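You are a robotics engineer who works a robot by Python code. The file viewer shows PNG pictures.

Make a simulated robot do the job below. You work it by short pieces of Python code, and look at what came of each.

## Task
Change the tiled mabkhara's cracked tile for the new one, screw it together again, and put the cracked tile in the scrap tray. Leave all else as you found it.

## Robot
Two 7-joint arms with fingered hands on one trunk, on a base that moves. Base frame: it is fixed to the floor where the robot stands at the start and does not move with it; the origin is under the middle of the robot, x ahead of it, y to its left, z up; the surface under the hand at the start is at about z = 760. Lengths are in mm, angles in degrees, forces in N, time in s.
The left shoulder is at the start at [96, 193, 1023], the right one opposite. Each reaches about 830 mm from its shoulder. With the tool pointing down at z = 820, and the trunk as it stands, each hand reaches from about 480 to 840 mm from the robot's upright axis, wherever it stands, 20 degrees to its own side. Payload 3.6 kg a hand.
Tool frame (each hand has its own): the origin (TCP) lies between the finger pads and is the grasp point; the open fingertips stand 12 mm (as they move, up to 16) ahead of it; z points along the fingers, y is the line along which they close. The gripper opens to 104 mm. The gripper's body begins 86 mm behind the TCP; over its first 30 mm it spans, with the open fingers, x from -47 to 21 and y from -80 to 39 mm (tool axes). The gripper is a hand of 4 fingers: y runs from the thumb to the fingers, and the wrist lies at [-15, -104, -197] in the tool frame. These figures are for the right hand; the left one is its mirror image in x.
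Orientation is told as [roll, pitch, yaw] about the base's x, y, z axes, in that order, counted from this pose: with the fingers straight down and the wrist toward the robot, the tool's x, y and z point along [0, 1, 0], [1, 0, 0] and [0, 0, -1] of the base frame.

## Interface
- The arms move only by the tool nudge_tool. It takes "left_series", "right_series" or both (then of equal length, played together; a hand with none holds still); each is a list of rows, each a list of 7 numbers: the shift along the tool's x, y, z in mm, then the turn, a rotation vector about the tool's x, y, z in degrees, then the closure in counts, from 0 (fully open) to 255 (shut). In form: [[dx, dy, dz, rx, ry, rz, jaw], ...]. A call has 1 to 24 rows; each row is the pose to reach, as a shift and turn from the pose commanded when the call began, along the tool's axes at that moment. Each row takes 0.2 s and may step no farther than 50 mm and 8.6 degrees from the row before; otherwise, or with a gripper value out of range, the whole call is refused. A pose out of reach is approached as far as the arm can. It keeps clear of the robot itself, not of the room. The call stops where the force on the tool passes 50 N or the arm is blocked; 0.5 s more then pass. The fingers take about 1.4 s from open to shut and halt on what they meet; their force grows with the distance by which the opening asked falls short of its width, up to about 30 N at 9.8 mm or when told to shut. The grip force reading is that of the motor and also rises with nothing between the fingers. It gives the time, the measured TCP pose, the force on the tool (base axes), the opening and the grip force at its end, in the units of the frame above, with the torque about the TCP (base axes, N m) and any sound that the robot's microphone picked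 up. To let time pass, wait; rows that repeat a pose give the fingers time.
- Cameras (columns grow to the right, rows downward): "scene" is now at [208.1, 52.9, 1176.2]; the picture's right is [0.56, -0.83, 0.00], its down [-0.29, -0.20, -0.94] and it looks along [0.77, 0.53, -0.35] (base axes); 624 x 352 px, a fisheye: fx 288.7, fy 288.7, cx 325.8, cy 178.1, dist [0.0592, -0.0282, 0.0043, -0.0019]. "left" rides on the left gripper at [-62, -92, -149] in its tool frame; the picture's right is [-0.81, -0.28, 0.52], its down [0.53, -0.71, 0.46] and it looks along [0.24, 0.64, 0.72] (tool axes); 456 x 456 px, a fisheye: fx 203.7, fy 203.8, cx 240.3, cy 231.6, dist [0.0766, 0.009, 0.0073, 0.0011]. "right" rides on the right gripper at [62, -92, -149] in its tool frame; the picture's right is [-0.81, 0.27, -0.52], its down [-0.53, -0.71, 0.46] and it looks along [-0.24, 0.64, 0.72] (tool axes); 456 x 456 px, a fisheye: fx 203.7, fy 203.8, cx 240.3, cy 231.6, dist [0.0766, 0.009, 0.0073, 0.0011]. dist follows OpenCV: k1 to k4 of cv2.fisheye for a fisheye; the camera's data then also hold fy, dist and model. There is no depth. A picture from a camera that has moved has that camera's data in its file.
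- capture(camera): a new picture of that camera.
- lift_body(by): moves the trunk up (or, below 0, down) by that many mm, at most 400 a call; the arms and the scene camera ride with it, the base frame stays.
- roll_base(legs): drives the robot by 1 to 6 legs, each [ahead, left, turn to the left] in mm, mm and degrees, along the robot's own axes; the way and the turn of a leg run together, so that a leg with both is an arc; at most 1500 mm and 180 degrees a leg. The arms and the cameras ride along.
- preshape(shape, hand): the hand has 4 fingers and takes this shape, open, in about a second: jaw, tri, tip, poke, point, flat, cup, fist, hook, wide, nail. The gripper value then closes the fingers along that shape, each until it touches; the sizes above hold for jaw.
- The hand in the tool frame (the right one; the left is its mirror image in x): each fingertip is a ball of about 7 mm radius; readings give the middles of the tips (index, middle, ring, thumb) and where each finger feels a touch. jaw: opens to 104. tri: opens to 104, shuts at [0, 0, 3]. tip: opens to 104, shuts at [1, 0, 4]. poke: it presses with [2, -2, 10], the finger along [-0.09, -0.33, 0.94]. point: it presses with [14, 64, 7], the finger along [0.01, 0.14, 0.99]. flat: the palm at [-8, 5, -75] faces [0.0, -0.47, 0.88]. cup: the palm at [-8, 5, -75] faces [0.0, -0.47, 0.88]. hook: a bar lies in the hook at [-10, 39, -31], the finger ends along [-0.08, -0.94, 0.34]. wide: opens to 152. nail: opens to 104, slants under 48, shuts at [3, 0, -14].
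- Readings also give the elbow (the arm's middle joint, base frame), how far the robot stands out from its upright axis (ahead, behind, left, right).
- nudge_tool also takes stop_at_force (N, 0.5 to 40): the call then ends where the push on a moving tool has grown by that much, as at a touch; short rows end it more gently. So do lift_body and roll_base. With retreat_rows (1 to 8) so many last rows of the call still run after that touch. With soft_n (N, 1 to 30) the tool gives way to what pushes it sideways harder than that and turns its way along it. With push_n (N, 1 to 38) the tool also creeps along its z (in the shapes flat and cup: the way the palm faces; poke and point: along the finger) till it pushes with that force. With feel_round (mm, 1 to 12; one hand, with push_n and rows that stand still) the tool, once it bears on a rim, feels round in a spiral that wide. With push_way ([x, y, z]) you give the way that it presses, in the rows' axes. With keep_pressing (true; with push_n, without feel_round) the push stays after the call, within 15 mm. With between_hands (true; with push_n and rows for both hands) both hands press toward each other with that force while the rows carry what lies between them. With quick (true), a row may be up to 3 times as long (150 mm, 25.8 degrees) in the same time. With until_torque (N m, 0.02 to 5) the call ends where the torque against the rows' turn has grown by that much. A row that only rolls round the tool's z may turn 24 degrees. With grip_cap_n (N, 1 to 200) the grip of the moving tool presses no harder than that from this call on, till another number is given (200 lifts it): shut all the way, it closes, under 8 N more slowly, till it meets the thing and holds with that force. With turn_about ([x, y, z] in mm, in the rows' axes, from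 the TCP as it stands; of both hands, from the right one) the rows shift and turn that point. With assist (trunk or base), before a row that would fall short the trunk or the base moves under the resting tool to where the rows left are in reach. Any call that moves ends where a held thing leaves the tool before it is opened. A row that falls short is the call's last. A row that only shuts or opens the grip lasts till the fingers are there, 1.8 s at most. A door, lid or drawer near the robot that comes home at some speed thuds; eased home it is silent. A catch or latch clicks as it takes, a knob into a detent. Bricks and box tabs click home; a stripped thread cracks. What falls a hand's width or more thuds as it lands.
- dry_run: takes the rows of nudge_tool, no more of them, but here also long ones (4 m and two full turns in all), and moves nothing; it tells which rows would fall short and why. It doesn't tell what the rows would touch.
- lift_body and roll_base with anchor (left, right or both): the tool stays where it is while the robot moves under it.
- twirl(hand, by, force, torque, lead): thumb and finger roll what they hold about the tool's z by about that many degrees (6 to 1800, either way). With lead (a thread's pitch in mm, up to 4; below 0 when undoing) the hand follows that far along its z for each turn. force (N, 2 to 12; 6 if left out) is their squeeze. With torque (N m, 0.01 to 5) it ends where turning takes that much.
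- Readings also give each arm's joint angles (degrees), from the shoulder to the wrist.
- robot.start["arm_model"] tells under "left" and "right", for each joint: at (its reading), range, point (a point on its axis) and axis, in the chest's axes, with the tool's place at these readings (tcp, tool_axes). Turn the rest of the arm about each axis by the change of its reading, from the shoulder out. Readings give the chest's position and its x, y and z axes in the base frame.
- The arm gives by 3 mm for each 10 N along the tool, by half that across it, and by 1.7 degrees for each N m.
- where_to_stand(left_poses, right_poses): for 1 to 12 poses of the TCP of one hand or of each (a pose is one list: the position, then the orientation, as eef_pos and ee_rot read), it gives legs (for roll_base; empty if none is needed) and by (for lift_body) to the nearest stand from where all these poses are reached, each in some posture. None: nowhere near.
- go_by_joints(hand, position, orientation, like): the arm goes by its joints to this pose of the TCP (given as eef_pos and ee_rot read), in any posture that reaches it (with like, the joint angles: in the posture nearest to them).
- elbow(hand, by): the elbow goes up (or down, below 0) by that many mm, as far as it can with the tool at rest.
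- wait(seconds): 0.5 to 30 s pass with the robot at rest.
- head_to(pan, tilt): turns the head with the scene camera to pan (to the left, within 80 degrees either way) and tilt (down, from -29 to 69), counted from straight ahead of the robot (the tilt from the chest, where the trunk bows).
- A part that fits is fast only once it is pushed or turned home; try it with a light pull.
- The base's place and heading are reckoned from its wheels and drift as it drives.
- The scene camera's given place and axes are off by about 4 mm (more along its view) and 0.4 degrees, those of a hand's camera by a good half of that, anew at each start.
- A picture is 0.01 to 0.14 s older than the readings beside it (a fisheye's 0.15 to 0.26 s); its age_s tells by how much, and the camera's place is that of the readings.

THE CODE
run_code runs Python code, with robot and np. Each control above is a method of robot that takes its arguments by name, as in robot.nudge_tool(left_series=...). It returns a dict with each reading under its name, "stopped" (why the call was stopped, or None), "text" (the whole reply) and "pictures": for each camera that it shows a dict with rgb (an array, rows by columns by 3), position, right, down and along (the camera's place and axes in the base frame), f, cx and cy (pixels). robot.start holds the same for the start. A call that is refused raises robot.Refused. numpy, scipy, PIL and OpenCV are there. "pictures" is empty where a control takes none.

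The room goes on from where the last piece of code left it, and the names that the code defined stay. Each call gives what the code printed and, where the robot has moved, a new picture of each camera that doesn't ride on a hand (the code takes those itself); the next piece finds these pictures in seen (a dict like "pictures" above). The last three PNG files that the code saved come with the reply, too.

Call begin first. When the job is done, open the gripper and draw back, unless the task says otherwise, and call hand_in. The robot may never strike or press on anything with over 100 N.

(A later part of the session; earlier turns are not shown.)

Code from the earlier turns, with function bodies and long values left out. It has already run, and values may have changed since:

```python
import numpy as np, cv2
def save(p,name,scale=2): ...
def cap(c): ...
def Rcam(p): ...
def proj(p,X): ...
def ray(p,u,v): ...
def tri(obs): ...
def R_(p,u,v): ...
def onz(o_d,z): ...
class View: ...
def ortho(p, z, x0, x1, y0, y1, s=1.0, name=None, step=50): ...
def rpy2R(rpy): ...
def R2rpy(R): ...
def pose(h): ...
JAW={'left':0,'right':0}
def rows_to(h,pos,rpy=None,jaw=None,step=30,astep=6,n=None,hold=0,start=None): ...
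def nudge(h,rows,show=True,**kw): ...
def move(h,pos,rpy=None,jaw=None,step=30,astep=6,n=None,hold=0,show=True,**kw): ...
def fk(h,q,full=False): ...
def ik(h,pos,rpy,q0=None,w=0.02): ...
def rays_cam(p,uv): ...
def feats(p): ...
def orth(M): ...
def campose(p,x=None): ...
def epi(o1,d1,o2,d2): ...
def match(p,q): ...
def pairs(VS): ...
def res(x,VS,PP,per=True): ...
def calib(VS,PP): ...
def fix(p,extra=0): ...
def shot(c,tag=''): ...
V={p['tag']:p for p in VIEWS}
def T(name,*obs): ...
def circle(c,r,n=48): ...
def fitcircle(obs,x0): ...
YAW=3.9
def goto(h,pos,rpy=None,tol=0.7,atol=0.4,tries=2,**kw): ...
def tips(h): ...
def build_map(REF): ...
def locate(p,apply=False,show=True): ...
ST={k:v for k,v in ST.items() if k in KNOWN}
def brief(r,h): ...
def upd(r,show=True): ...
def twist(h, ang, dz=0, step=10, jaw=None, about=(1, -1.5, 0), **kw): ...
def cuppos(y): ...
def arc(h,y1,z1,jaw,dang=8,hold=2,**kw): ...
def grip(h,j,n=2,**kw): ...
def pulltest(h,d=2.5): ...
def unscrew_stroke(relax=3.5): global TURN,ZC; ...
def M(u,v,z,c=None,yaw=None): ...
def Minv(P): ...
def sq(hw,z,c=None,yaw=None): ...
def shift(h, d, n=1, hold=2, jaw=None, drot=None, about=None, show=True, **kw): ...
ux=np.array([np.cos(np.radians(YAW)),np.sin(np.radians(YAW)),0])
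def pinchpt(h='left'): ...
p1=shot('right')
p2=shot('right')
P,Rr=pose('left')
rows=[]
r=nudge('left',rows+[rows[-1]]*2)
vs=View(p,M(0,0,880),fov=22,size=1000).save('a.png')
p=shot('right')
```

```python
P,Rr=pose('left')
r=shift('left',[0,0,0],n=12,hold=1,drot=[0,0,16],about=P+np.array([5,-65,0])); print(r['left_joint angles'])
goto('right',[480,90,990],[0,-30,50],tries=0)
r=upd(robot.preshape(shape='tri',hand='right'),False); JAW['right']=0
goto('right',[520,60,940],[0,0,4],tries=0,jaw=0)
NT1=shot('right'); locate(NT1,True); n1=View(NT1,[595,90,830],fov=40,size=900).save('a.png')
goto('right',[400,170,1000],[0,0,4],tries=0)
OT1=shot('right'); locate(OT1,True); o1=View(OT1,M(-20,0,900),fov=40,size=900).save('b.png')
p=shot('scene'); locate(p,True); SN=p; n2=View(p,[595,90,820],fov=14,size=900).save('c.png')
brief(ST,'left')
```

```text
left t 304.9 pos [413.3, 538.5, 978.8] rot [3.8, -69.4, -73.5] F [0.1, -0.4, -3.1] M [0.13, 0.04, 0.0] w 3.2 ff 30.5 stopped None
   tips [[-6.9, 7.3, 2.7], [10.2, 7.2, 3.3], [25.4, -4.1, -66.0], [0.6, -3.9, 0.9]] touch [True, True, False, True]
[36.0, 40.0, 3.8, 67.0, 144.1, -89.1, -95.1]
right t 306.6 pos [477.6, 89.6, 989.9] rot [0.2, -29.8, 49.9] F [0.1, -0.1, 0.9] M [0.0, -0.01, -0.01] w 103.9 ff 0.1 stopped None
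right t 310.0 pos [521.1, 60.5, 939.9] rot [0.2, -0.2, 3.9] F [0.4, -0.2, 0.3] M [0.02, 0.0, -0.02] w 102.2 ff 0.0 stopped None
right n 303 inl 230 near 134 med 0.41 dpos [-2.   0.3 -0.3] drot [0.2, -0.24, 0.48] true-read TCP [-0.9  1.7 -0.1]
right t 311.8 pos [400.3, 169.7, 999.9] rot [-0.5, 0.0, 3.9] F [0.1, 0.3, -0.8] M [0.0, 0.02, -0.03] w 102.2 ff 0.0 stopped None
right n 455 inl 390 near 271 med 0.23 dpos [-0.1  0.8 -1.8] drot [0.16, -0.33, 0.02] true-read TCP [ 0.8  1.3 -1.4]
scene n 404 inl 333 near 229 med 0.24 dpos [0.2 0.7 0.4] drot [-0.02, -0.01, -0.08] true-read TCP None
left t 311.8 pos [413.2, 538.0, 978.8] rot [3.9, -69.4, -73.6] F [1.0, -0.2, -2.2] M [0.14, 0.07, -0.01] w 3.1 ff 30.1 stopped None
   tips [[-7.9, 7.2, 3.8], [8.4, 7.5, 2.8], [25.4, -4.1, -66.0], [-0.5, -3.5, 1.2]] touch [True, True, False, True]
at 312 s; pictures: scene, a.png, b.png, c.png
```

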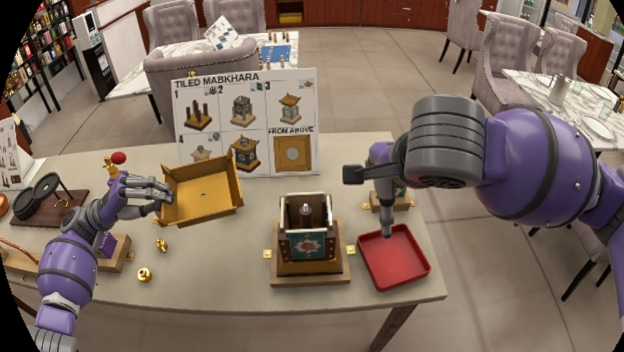

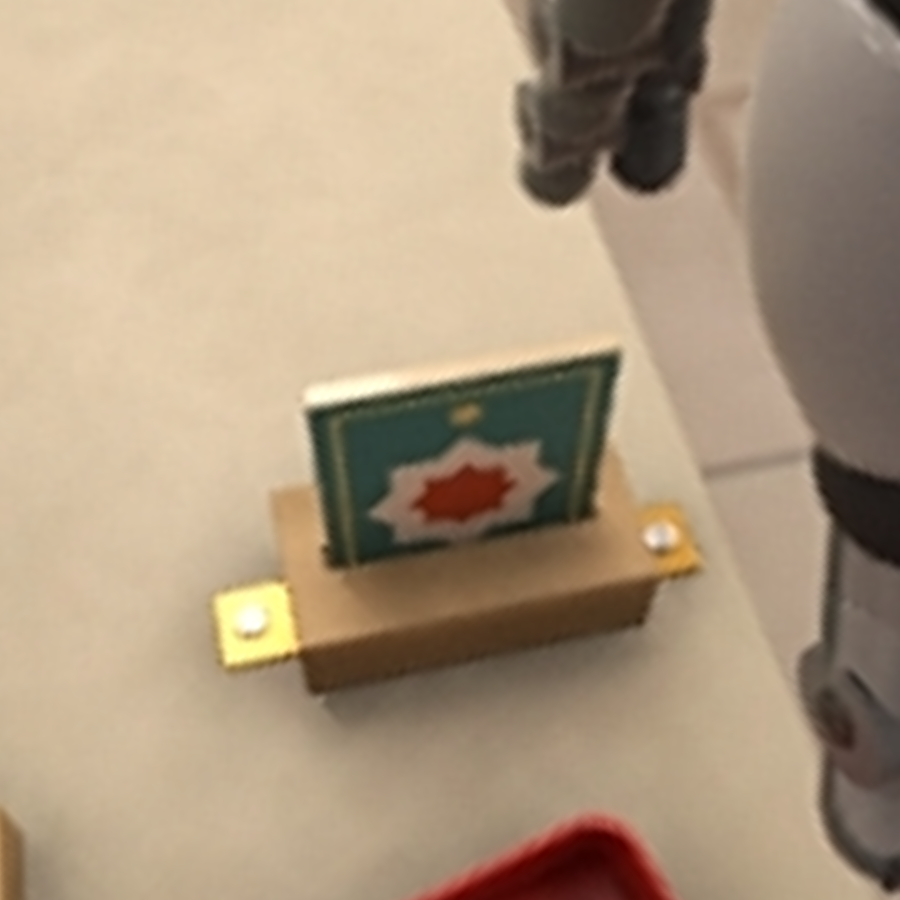

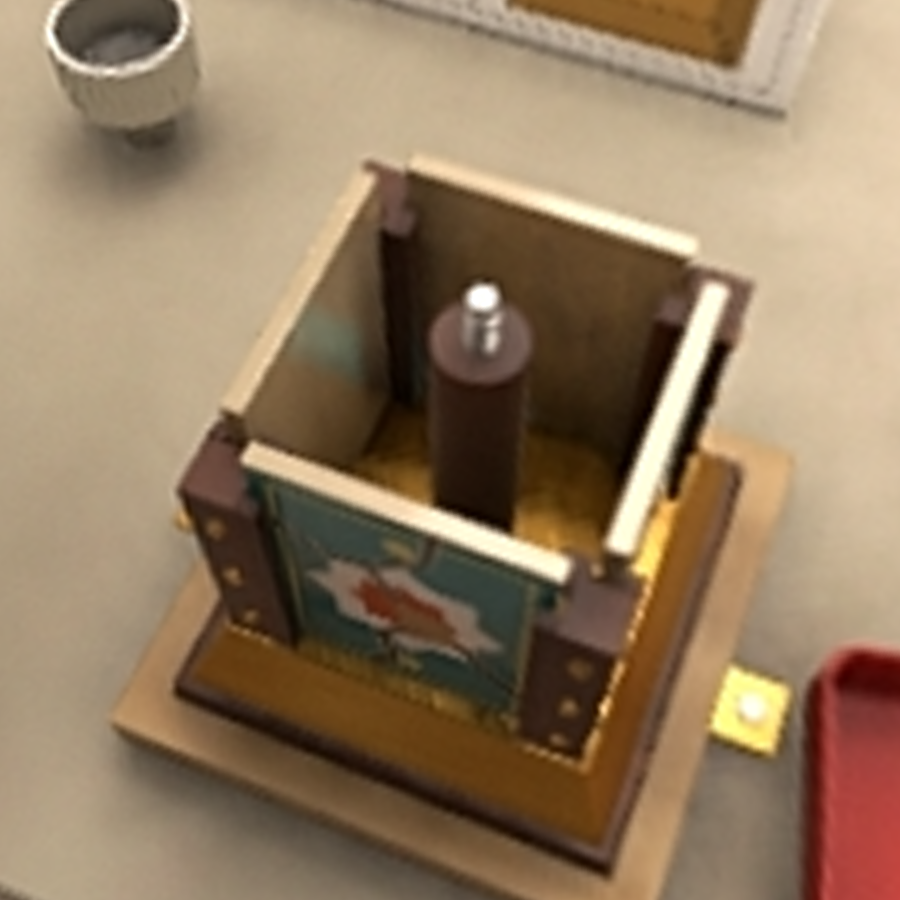

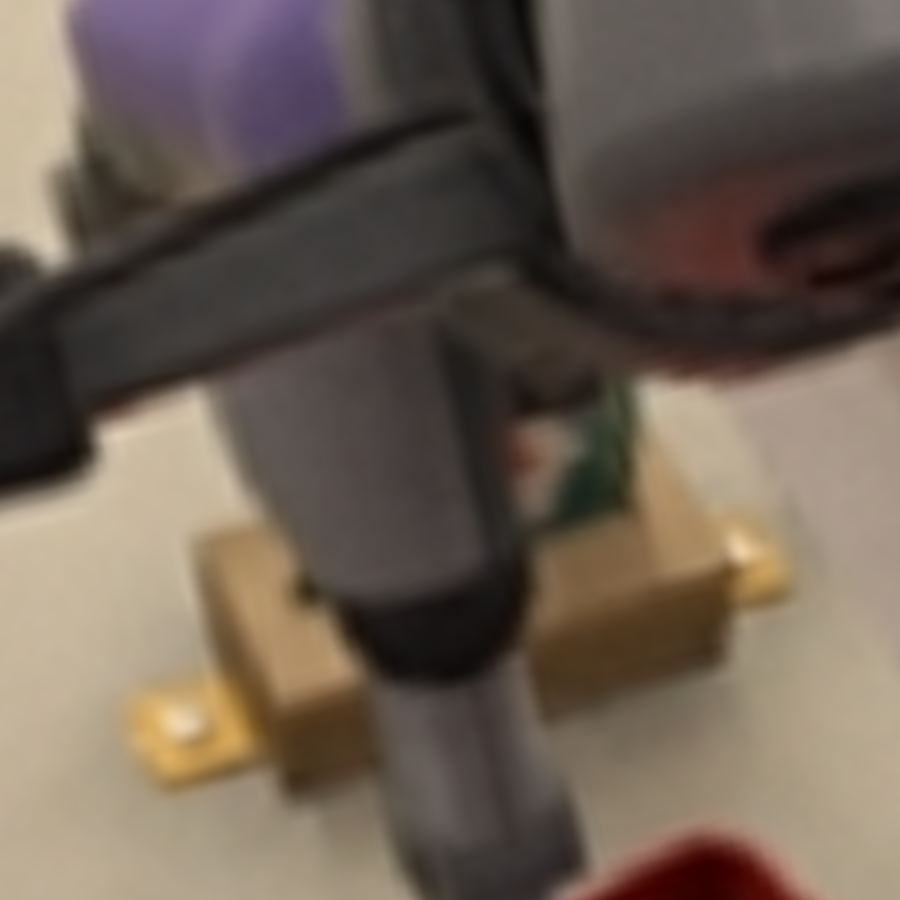

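```python
for n,a,b in [('nearL',(248,453),(307,569)),('nearR',(570,574),(674,580)),('stud',(483,298),(497,346)),('farL',(413,163),(343,238)),('farR',(695,248),(668,247)),('leftN',(231,411),(273,534)),('leftF',(370,175),(301,260)),('rightN',(620,554),(711,547)),('rightF',(716,286),(707,276)),('postNL',(178,491),(236,638)),('postNR',(622,660),(745,660))]:
    print('      ->',Minv(T(n,(o1,a),(vs,b))))
n3=View(V['r0'],[595,90,820],fov=22,size=900).save('a.png')
n4=View(V['s0'],[595,90,820],fov=14,size=900).save('b.png')
n5=View(V['r4'],[595,90,820],fov=22,size=900).save('c.png')
```

```text
nearL [400.4 324.8 913.8] [0.3, 0.3]
      -> [-44.6  37.1 913.8]
nearR [403.9 250.4 917.4] [0.1, 0.1]
      -> [-46.2 -37.4 917.4]
stud [446.9 291.2 934. ] [0.2, 0.2]
      -> [ -0.6   0.4 934. ]
farL [490.  330.9 914.5] [0.5, 0.5]
      -> [ 45.1  37.1 914.5]
farR [495.8 258.3 914.8] [0.2, 0.2]
      -> [ 45.9 -35.7 914.8]
leftN [407.  332.8 915.7] [0.2, 0.2]
      -> [-37.5  44.7 915.7]
leftF [482.8 339.2 913.6] [0.9, 0.9]
      -> [ 38.5  45.9 913.6]
rightN [412.4 243.3 917.9] [0.3, 0.3]
      -> [-38.3 -45.  917.9]
rightF [481.1 249.1 922.7] [0.2, 0.2]
      -> [ 30.7 -43.9 922.7]
postNL [390.  338.7 901.8] [0.2, 0.2]
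      -> [-54.1  51.7 901.8]
postNR [399.4 234.4 897.6] [0.1, 0.1]
      -> [-51.9 -53.  897.6]
at 312 s; pictures: a.png, b.png, c.png
```

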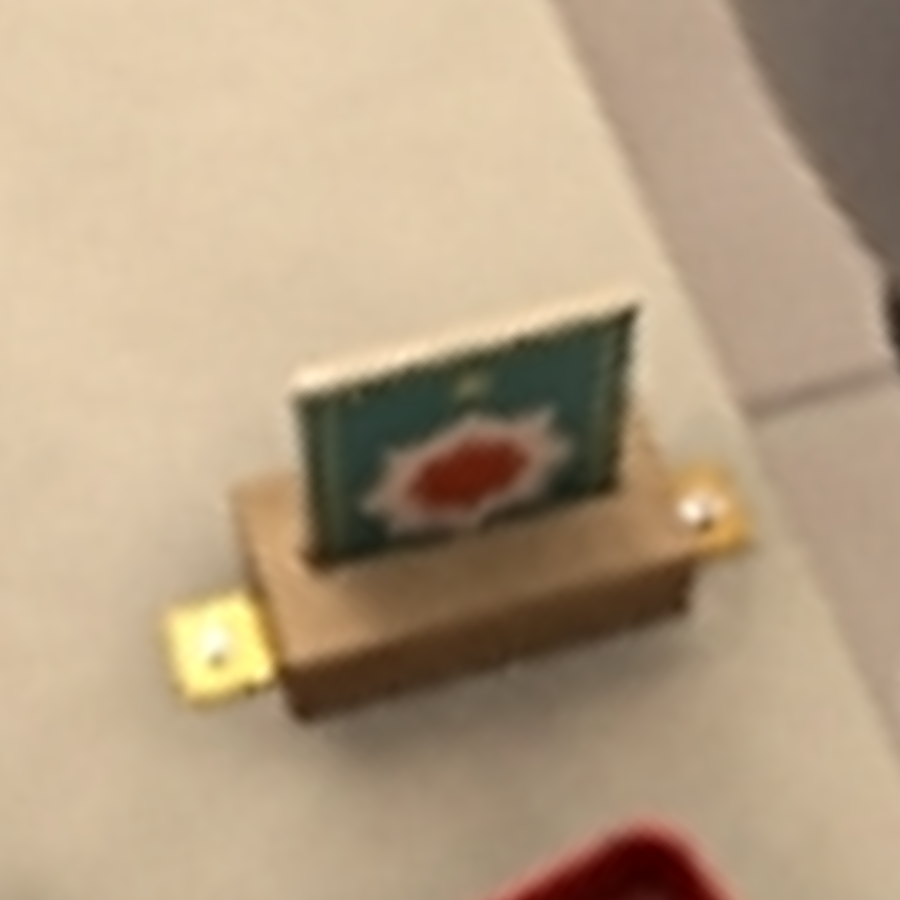

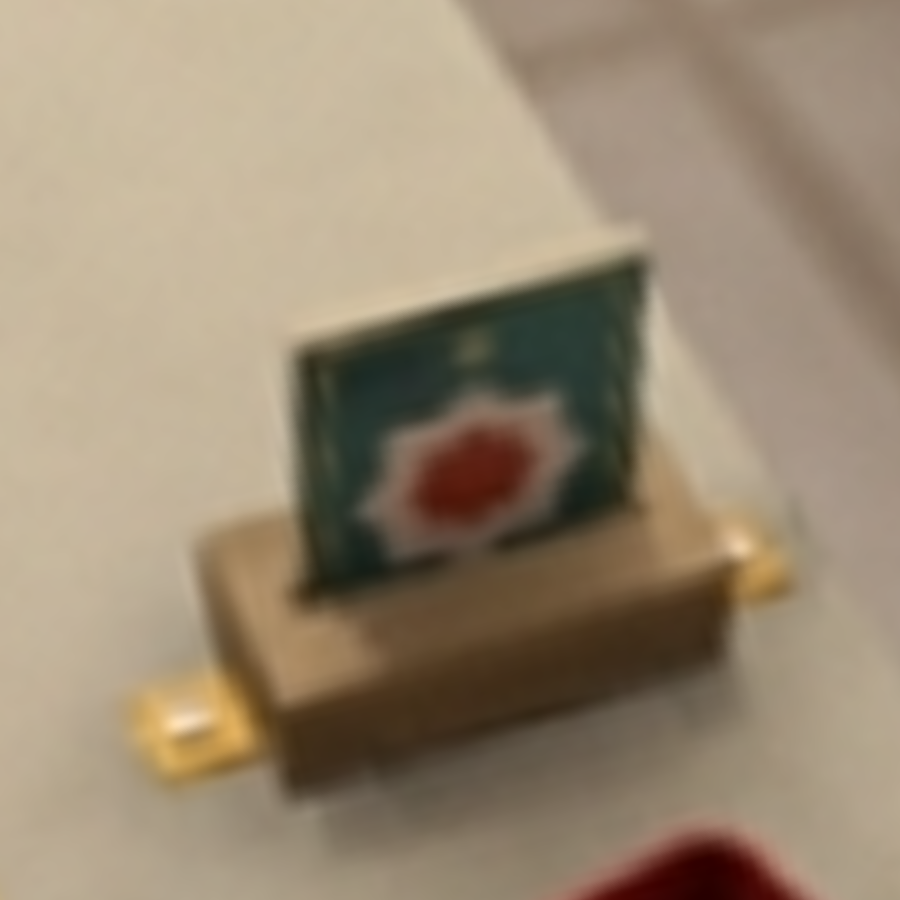

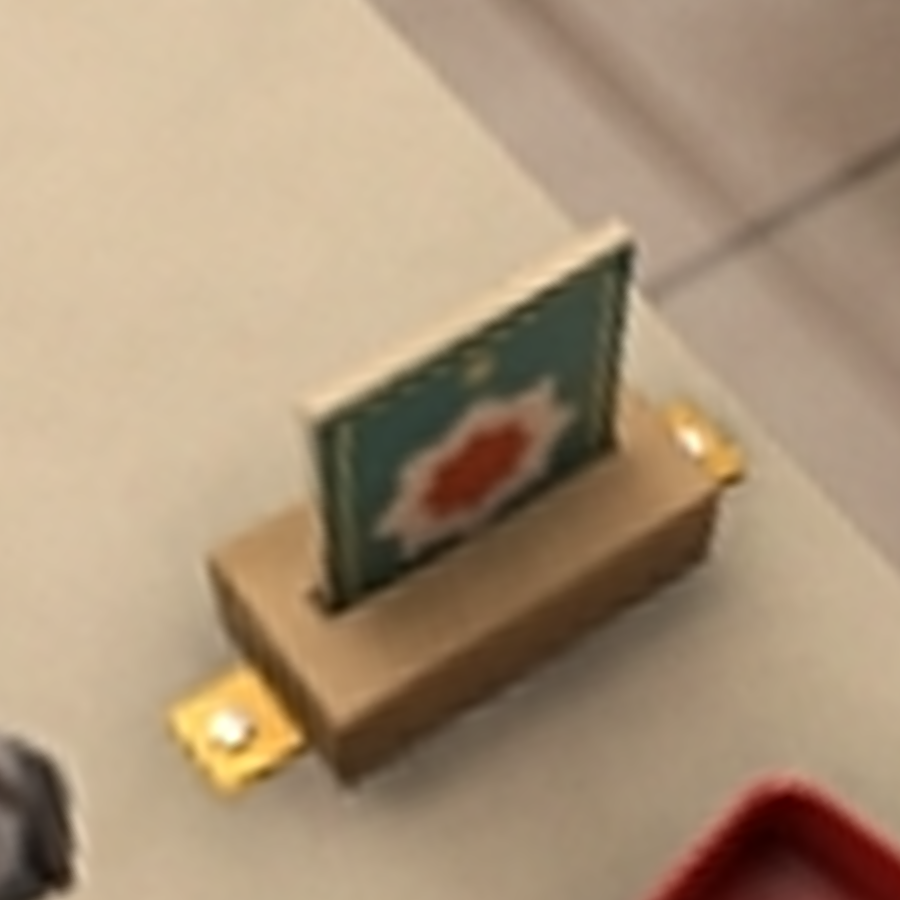

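```python
nL=T('newL',(n1,(306,410)),(n3,(295,398)),(n4,(292,353)),(n5,(316,425)))
nR=T('newR',(n1,(621,351)),(n3,(638,306)),(n4,(647,256)),(n5,(635,242)))
T('slotL',(n1,(330,567)),(n3,(318,567)),(n4,(312,600)),(n5,(335,612)))
T('slotR',(n1,(597,518)),(n3,(620,490)),(n4,(636,508)),(n5,(618,452)))
bL=T('boltL',(n1,(252,620)),(n3,(215,648)),(n4,(188,718)),(n5,(232,729)))
bR=T('boltR',(n1,(659,536)),(n3,(700,510)),(n4,(738,545)),(n5,(692,438)))
print(np.degrees(np.arctan2(-(nL-nR)[0],(nL-nR)[1])),np.degrees(np.arctan2(-(bL-bR)[0],(bL-bR)[1])),np.linalg.norm(nL-nR))
ortho(V['r4'],782,330,560,0,230,4,'c.png',step=25)
OT=M(-45.3,0,906)
goto('right',[*(OT[:2]-[0.8,1.3]),945],[0,0,YAW],jaw=195,tries=1)
print(ST['right_joint angles'],ST['right_fingertips'])
p=shot('right'); o=locate(p); View(p,M(-45,0,915),fov=50,size=900).save('a.png',pts=tips('right'),lines=[[M(-45.3,37,916),M(-45.3,-37,916)]])
p=shot('scene'); locate(p,True); View(p,M(-45,0,925),fov=20,size=900).save('b.png',pts=tips('right'),lines=[[M(-45.3,37,916),M(-45.3,-37,916)]])
```

```text
newL [586.9 123.8 865.1] [0.2, 0.5, 0.4, 0.7]
newR [593.8  49.6 862.9] [0.3, 0.3, 0.6, 0.6]
slotL [584.7 123.3 797.6] [0.7, 0.2, 0.7, 0.6]
slotR [590.2  50.2 794.4] [0.7, 0.2, 0.6, 0.4]
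boltL [587.3 149.1 766.6] [0.7, 0.9, 0.5, 0.0]
boltR [593.4  26.8 773. ] [1.1, 1.3, 1.3, 2.0]
5.3815495823193515 2.865948411685823 74.52174394614616
right t 314.0 pos [401.9, 287.7, 946.7] rot [0.1, 0.0, 4.0] F [0.0, 0.3, 0.3] M [0.01, -0.06, 0.0] w 23.6 ff 0.0 stopped None
[90.7, 20.8, -81.5, 117.1, 33.6, -97.2, 83.9] [[9.1, 19.1, 3.9], [-9.5, 19.0, 3.5], [-24.3, -7.2, -55.0], [-1.0, -20.2, 3.2]]
right n 366 inl 284 near 191 med 0.36 dpos [-1.8  1.1 -0.3] drot [0.05, -0.12, -0.09] true-read TCP [-1.5  1.1 -0.1]
scene n 389 inl 314 near 220 med 0.25 dpos [ 0.4 -0.5  0.2] drot [0.01, 0.01, -0.08] true-read TCP None
at 314 s; pictures: scene, c.png, a.png, b.png
```

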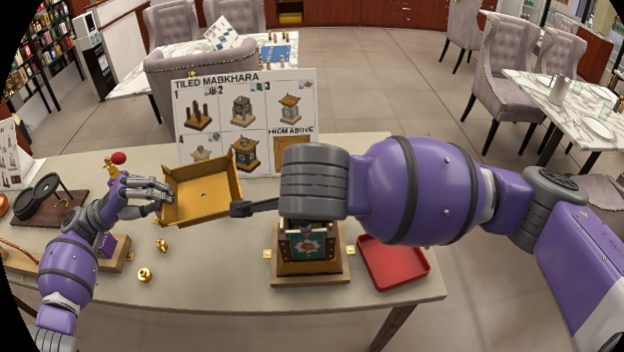

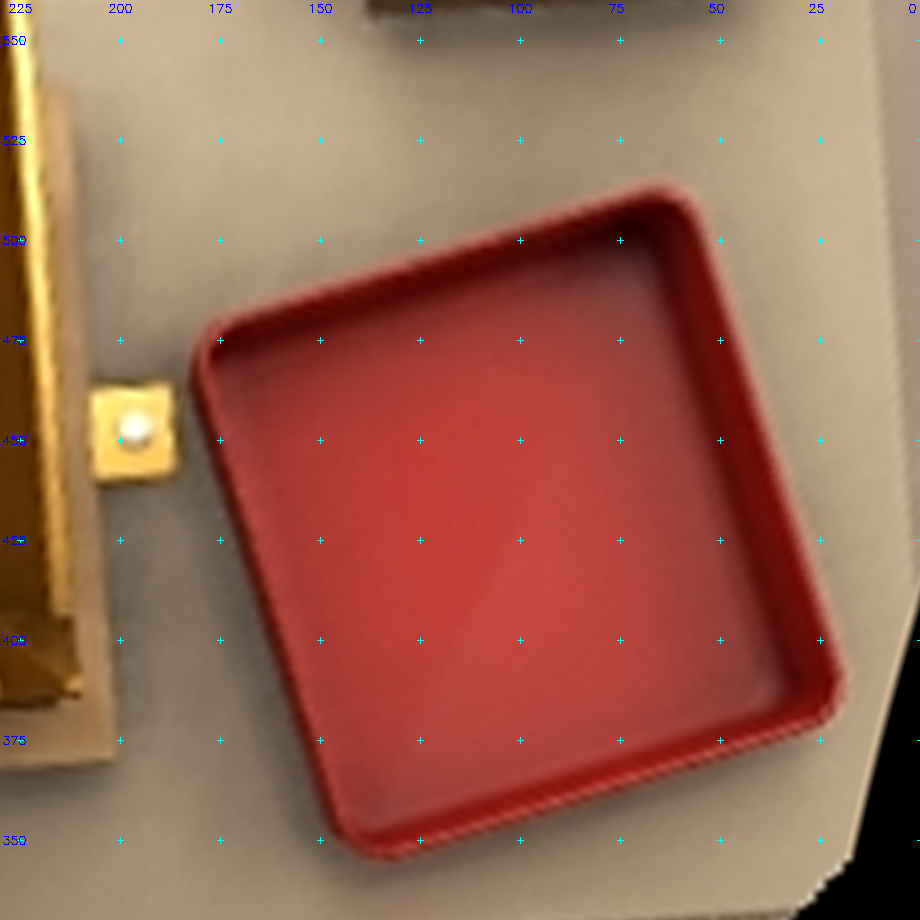

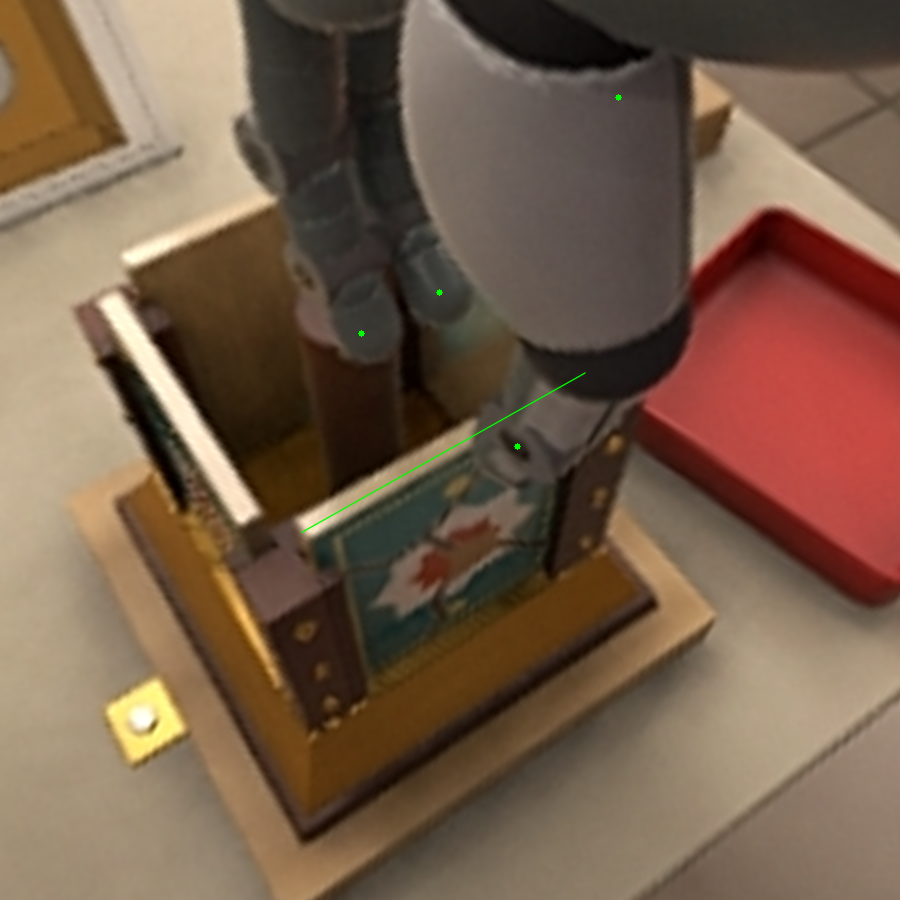

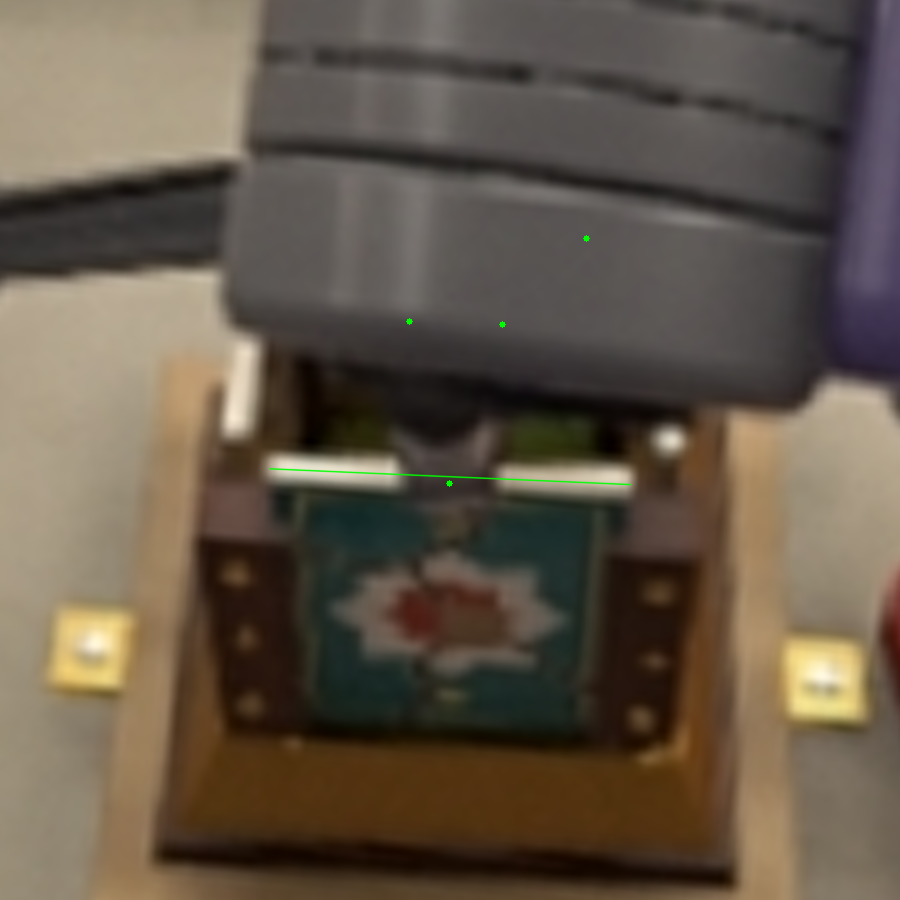

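```python
r=shift('right',[1.9,-1.0,-22],n=4,hold=0,stop_at_force=3)
r=shift('right',[0,0,-19],n=7,hold=2,stop_at_force=3)
p=shot('right'); o=locate(p); View(p,M(-45,0,900),fov=50,size=900).save('a.png',pts=tips('right'),lines=[[M(-45.3,37,916),M(-45.3,-37,916)]])
for j in (222,236):
    r=grip('right',j,3,grip_cap_n=15); print('   ',r['right_fingertips'],r.get('right_touch'))
r=grip('right',255,4,grip_cap_n=15)
OLD_GRIP=dict(ST)
p=shot('right'); OG=p; o=locate(p); View(p,M(-45,0,900),fov=50,size=900).save('b.png')
```

```text
right t 315.4 pos [404.7, 286.1, 925.3] rot [0.1, 0.0, 3.9] F [-0.9, -0.2, 0.1] M [-0.01, -0.02, 0.02] w 23.8 ff 0.1 stopped None
right t 316.7 pos [404.1, 285.2, 920.1] rot [0.1, -0.1, 3.9] F [-0.7, -1.0, 1.2] M [-0.04, -0.04, -0.02] w 24.7 ff 0.0 stopped stopped in row 4 (right hand): the force on the tool changed by as much as was asked; the commanded pose now lies on the row's line, as far along as the tool got
   tips [[9.1, 19.1, 3.9], [-7.9, 19.4, 4.4], [-24.3, -7.2, -55.0], [-1.0, -20.2, 3.2]] touch [False, True, False, False]
   extra {'stopped in row 4 (right hand)': "the force on the tool changed by as much as was asked; the commanded pose now lies on the row's line, as far along as the tool got"}
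right n 343 inl 254 near 175 med 0.37 dpos [ 0.4  1.3 -0.2] drot [0.02, -0.15, -0.05] true-read TCP [0.8 1.3 0.1]
right t 318.1 pos [403.7, 285.7, 919.9] rot [0.1, 0.0, 3.9] F [-0.57, -0.35, 0.34] M [0.0, 0.01, 0.02] w 12.0 ff 0.0 stopped None
    [[9.2, 14.0, 4.1], [-8.1, 12.6, 3.6], [-24.3, -7.2, -55.0], [-0.2, -15.6, 2.8]] None
right t 319.2 pos [401.8, 287.6, 919.0] rot [0.1, 0.1, 4.0] F [-1.49, -0.28, 0.09] M [0.0, -0.02, 0.02] w 8.0 ff 6.3 stopped None
   tips [[8.4, 7.8, 3.7], [-9.8, 8.1, 3.8], [-25.4, -7.7, -60.8], [-0.1, -9.0, 1.9]] touch [True, True, False, True]
    [[8.4, 7.8, 3.7], [-9.8, 8.1, 3.8], [-25.4, -7.7, -60.8], [-0.1, -9.0, 1.9]] [[8.3, 1.9, 3.5], [-9.4, 2.6, 2.5], None, [-0.4, -3.6, 3.1]]
right t 320.2 pos [401.8, 287.7, 919.1] rot [0.1, 0.1, 4.0] F [-3.41, -0.43, 0.78] M [-0.03, 0.03, 0.0] w 7.4 ff 15.5 stopped None
   tips [[6.7, 6.8, 1.5], [-8.5, 7.1, 1.6], [-25.1, -3.7, -64.5], [-0.1, -9.0, 1.9]] touch [True, True, False, True]
right n 349 inl 268 near 182 med 0.34 dpos [-1.   0.8 -0.7] drot [0.02, -0.16, -0.11] true-read TCP [-0.7  0.7 -0.4]
at 320 s; pictures: scene, a.png, b.png
```

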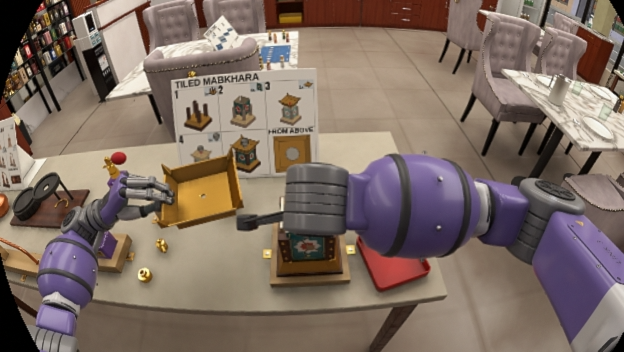

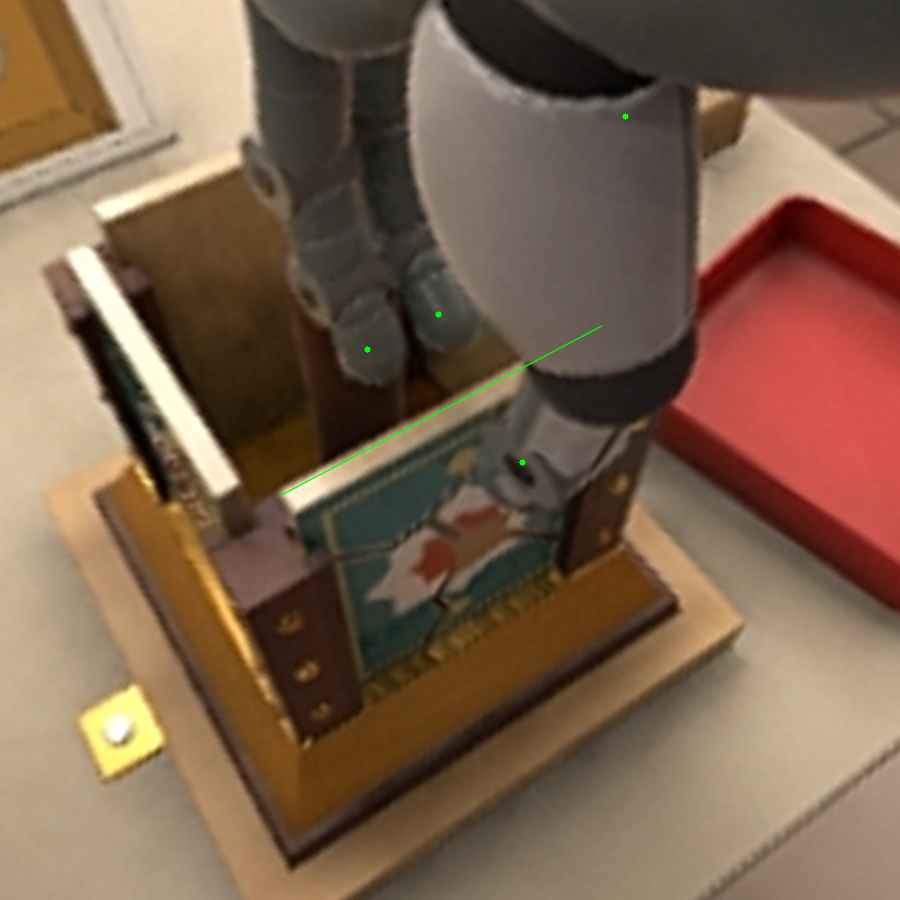

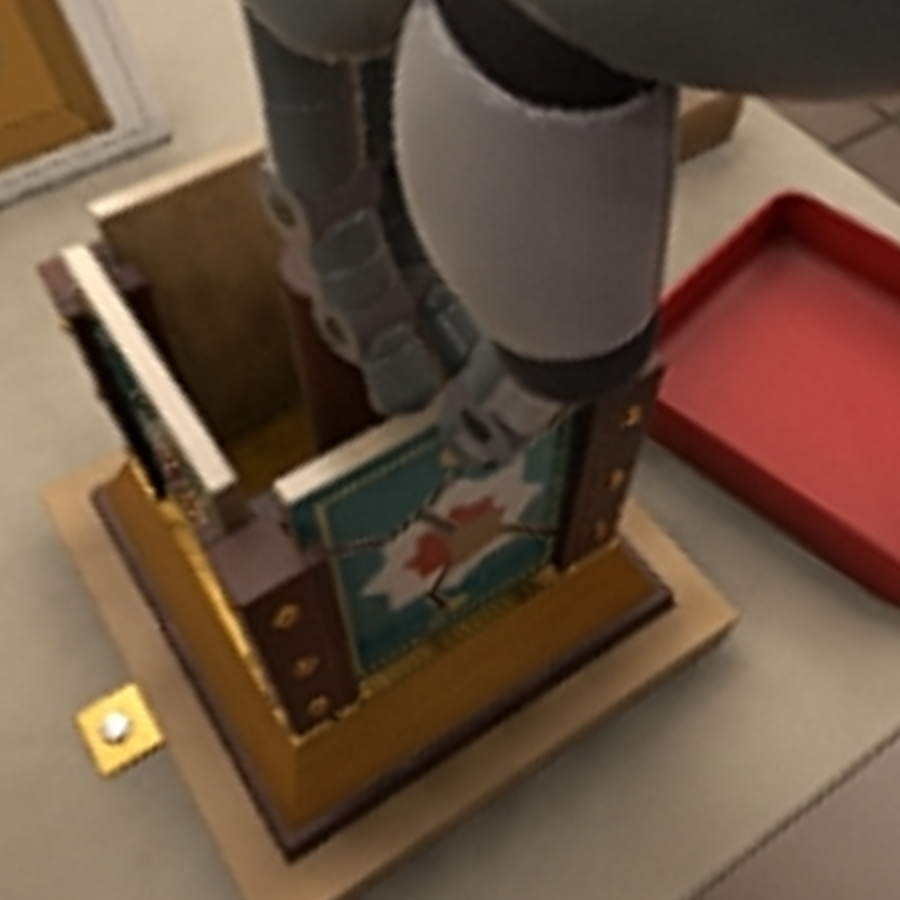

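```python
r=grip('right',220,3)
r=shift('right',-1.8*ux,n=1,hold=2)
r=shift('right',[0,0,-10],n=7,hold=2,stop_at_force=3)
print(r['right_fingertips'])
p=shot('right'); o=locate(p); View(p,M(-45,0,900),fov=50,size=900).save('a.png')
```

```text
right t 321.6 pos [403.5, 287.3, 918.4] rot [0.1, 0.0, 3.9] F [-1.2, -0.05, 0.32] M [0.02, 0.01, 0.0] w 13.6 ff 0.1 stopped None
right t 322.7 pos [402.2, 285.3, 918.2] rot [0.1, 0.0, 3.9] F [-0.36, 0.22, -0.33] M [0.0, -0.03, -0.01] w 14.0 ff 0.1 stopped None
right t 324.6 pos [401.4, 286.1, 911.9] rot [0.1, 0.0, 3.9] F [-2.2, -2.0, 0.0] M [0.01, -0.02, -0.02] w 15.3 ff 0.1 stopped stopped in row 7 (right hand): the force on the tool changed by as much as was asked; the commanded pose now lies on the row's line, as far along as the tool got
   tips [[9.5, 13.4, 3.5], [-9.2, 13.5, 2.6], [-24.8, -7.2, -55.8], [-0.1, -15.3, 2.9]] touch [False, True, False, False]
   extra {'stopped in row 7 (right hand)': "the force on the tool changed by as much as was asked; the commanded pose now lies on the row's line, as far along as the tool got"}
[[9.5, 13.4, 3.5], [-9.2, 13.5, 2.6], [-24.8, -7.2, -55.8], [-0.1, -15.3, 2.9]]
right n 347 inl 269 near 188 med 0.37 dpos [ 0.6  1.4 -0. ] drot [0.05, -0.14, -0.1] true-read TCP [0.8 1.4 0.2]
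at 325 s; pictures: scene, a.png
```

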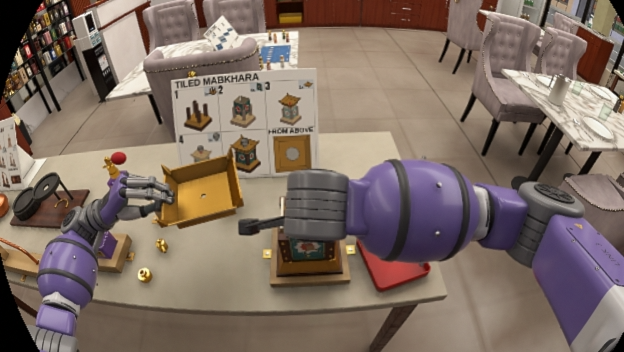

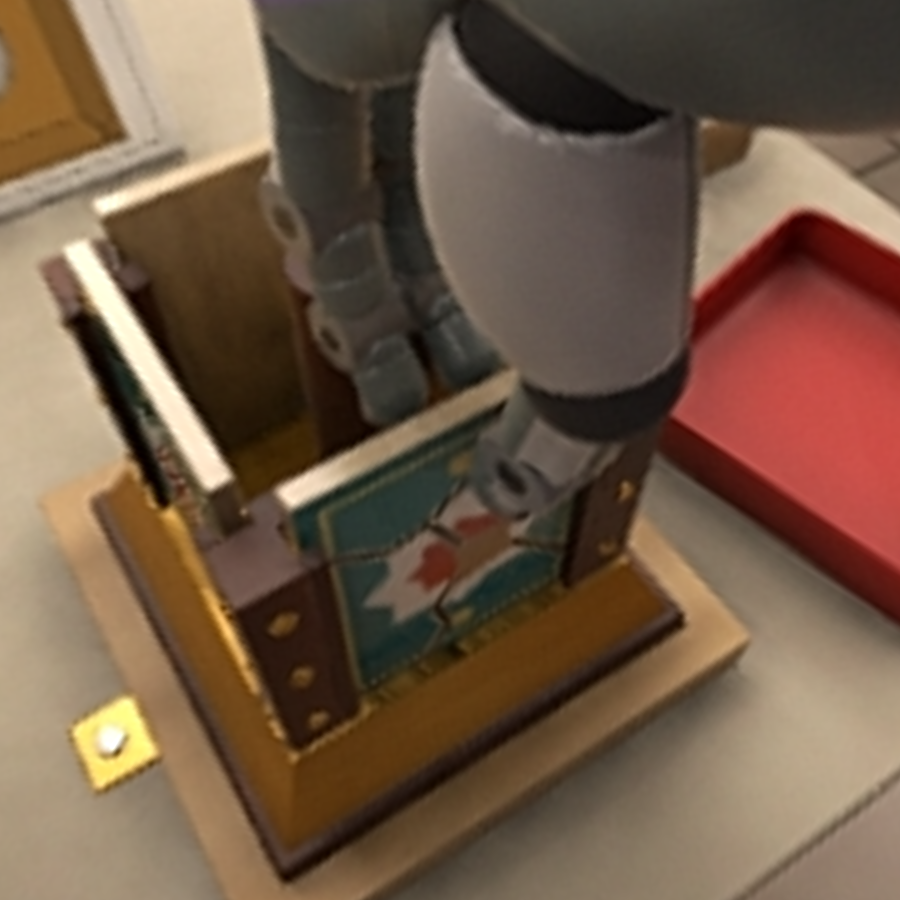

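```python
r=grip('right',238,3,grip_cap_n=18,show=False)
r=grip('right',255,4,grip_cap_n=18); print(r.get('right_touch'))
OLD_GRIP=dict(ST); OG=shot('right'); locate(OG)
r=shift('right',[0,0,15],n=6,hold=3,stop_at_force=8)
p=shot('right'); View(p,M(-45,0,900),fov=50,size=900).save('a.png')
```

```text
right t 327.1 pos [401.3, 286.2, 912.0] rot [0.1, 0.0, 4.0] F [-1.48, 0.38, 0.06] M [0.03, -0.02, 0.02] w 6.4 ff 17.7 stopped None
   tips [[7.6, 8.0, 3.0], [-10.5, 8.4, 2.5], [-25.0, -4.4, -64.4], [-0.1, -8.4, 1.9]] touch [True, True, False, True]
[[7.8, 3.1, 3.1], [-10.4, 2.0, 1.6], None, [-0.8, -3.2, 2.0]]
right n 335 inl 260 near 182 med 0.37 dpos [0.3 1.4 0.1] drot [0.04, -0.11, -0.08] true-read TCP [0.5 1.4 0.3]
right t 329.3 pos [401.3, 285.3, 927.3] rot [0.1, 0.0, 4.0] F [-0.73, -0.14, -1.36] M [-0.03, -0.03, 0.0] w 6.4 ff 17.9 stopped None
   tips [[7.6, 8.0, 3.0], [-10.5, 8.4, 2.5], [-25.0, -4.4, -64.4], [-0.1, -8.4, 1.9]] touch [True, True, False, True]
at 329 s; pictures: scene, a.png
```

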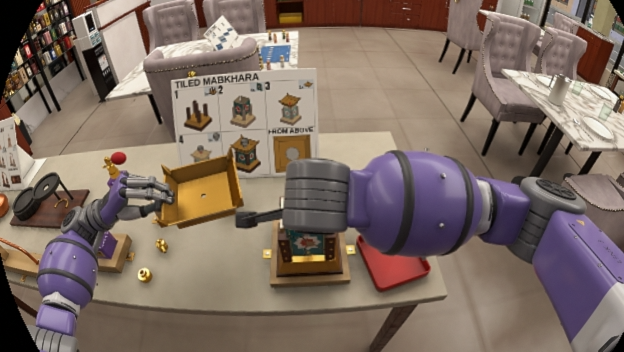

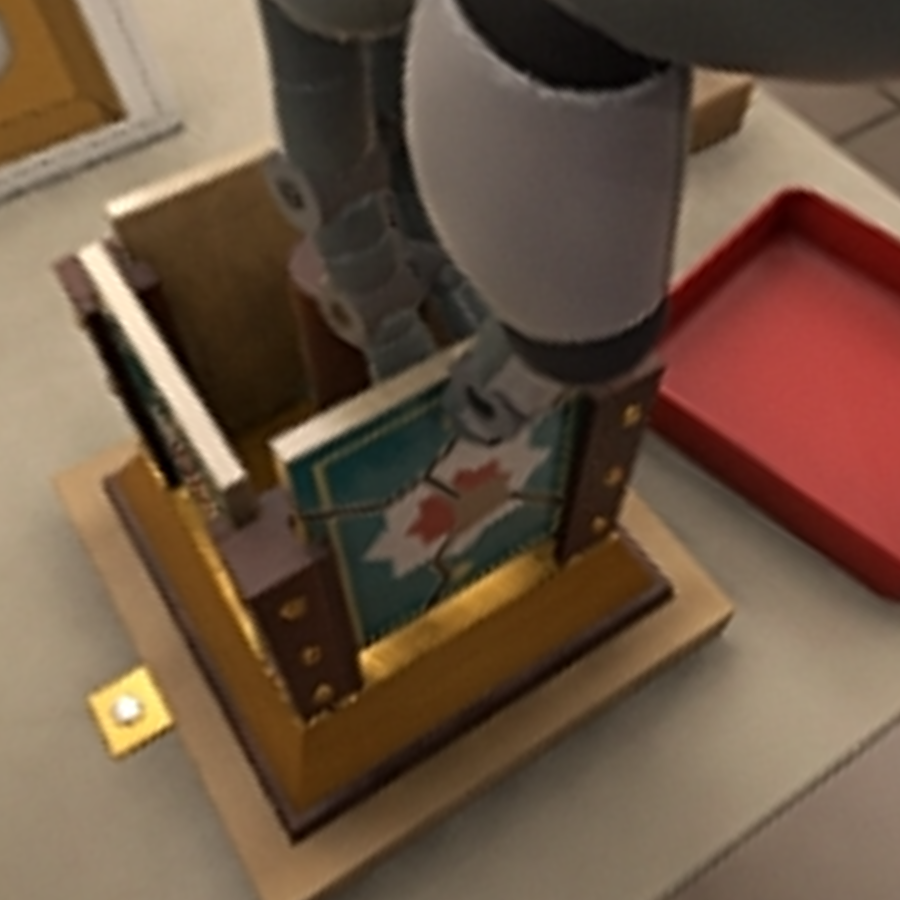

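```python
PATH=[]
for dz in (30,28,14,18):
    r=shift('right',[0,0,dz],n=7,hold=3,stop_at_force=6)
    pr=shot('right'); o=locate(pr); ps=shot('scene'); PATH.append((dict(ST),pr,ps,o))
    if r['stopped']: break
View(PATH[1][1],M(-45,0,920),fov=45,size=900).save('a.png')
View(PATH[-1][1],M(-45,0,920),fov=45,size=900).save('b.png')
View(PATH[-1][2],M(-45,0,915),fov=20,size=900).save('c.png')
```

```text
right t 331.7 pos [402.2, 285.2, 956.8] rot [0.1, 0.0, 4.0] F [0.03, -0.09, -1.12] M [-0.01, 0.02, 0.02] w 7.0 ff 17.9 stopped None
   tips [[7.6, 8.0, 3.0], [-10.5, 8.4, 2.5], [-25.0, -4.4, -64.4], [-0.1, -8.4, 1.9]] touch [True, True, False, True]
right n 375 inl 296 near 198 med 0.33 dpos [0.2 0.1 0.6] drot [0.07, -0.07, -0.05] true-read TCP [0.3 0.1 0.6]
right t 334.0 pos [404.3, 286.8, 985.3] rot [0.1, 0.0, 4.0] F [0.09, -0.05, -0.9] M [-0.03, 0.0, -0.02] w 7.0 ff 17.9 stopped None
   tips [[7.6, 8.0, 3.0], [-10.5, 8.4, 2.5], [-25.0, -4.4, -64.4], [-0.1, -8.4, 1.9]] touch [True, True, False, True]
right n 401 inl 331 near 220 med 0.31 dpos [ 0.5  1.4 -0.3] drot [0.09, -0.12, 0.0] true-read TCP [ 0.9  1.6 -0.2]
right t 336.2 pos [403.3, 287.4, 999.5] rot [0.1, 0.0, 4.0] F [-0.22, 0.08, -0.77] M [0.0, -0.02, -0.04] w 7.0 ff 17.9 stopped None
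   tips [[7.6, 8.0, 3.0], [-10.2, 7.3, 2.0], [-25.0, -4.4, -64.4], [-0.1, -8.4, 1.9]] touch [True, True, False, True]
right n 435 inl 356 near 237 med 0.32 dpos [-0.7  1.5 -0.6] drot [0.03, -0.21, -0.07] true-read TCP [-0.2  1.4 -0.2]
right t 338.4 pos [401.8, 286.0, 1017.6] rot [0.1, 0.0, 4.0] F [-0.16, -0.2, -0.75] M [-0.01, 0.01, 0.01] w 7.0 ff 18.3 stopped None
   tips [[7.6, 8.0, 3.0], [-10.2, 7.3, 2.0], [-25.0, -4.4, -64.4], [-0.1, -8.4, 1.9]] touch [True, True, False, True]
right n 458 inl 363 near 242 med 0.3 dpos [-0.5  1.3 -1. ] drot [0.04, -0.19, -0.0] true-read TCP [-0.   1.3 -0.7]
at 338 s; pictures: scene, a.png, b.png, c.png
```

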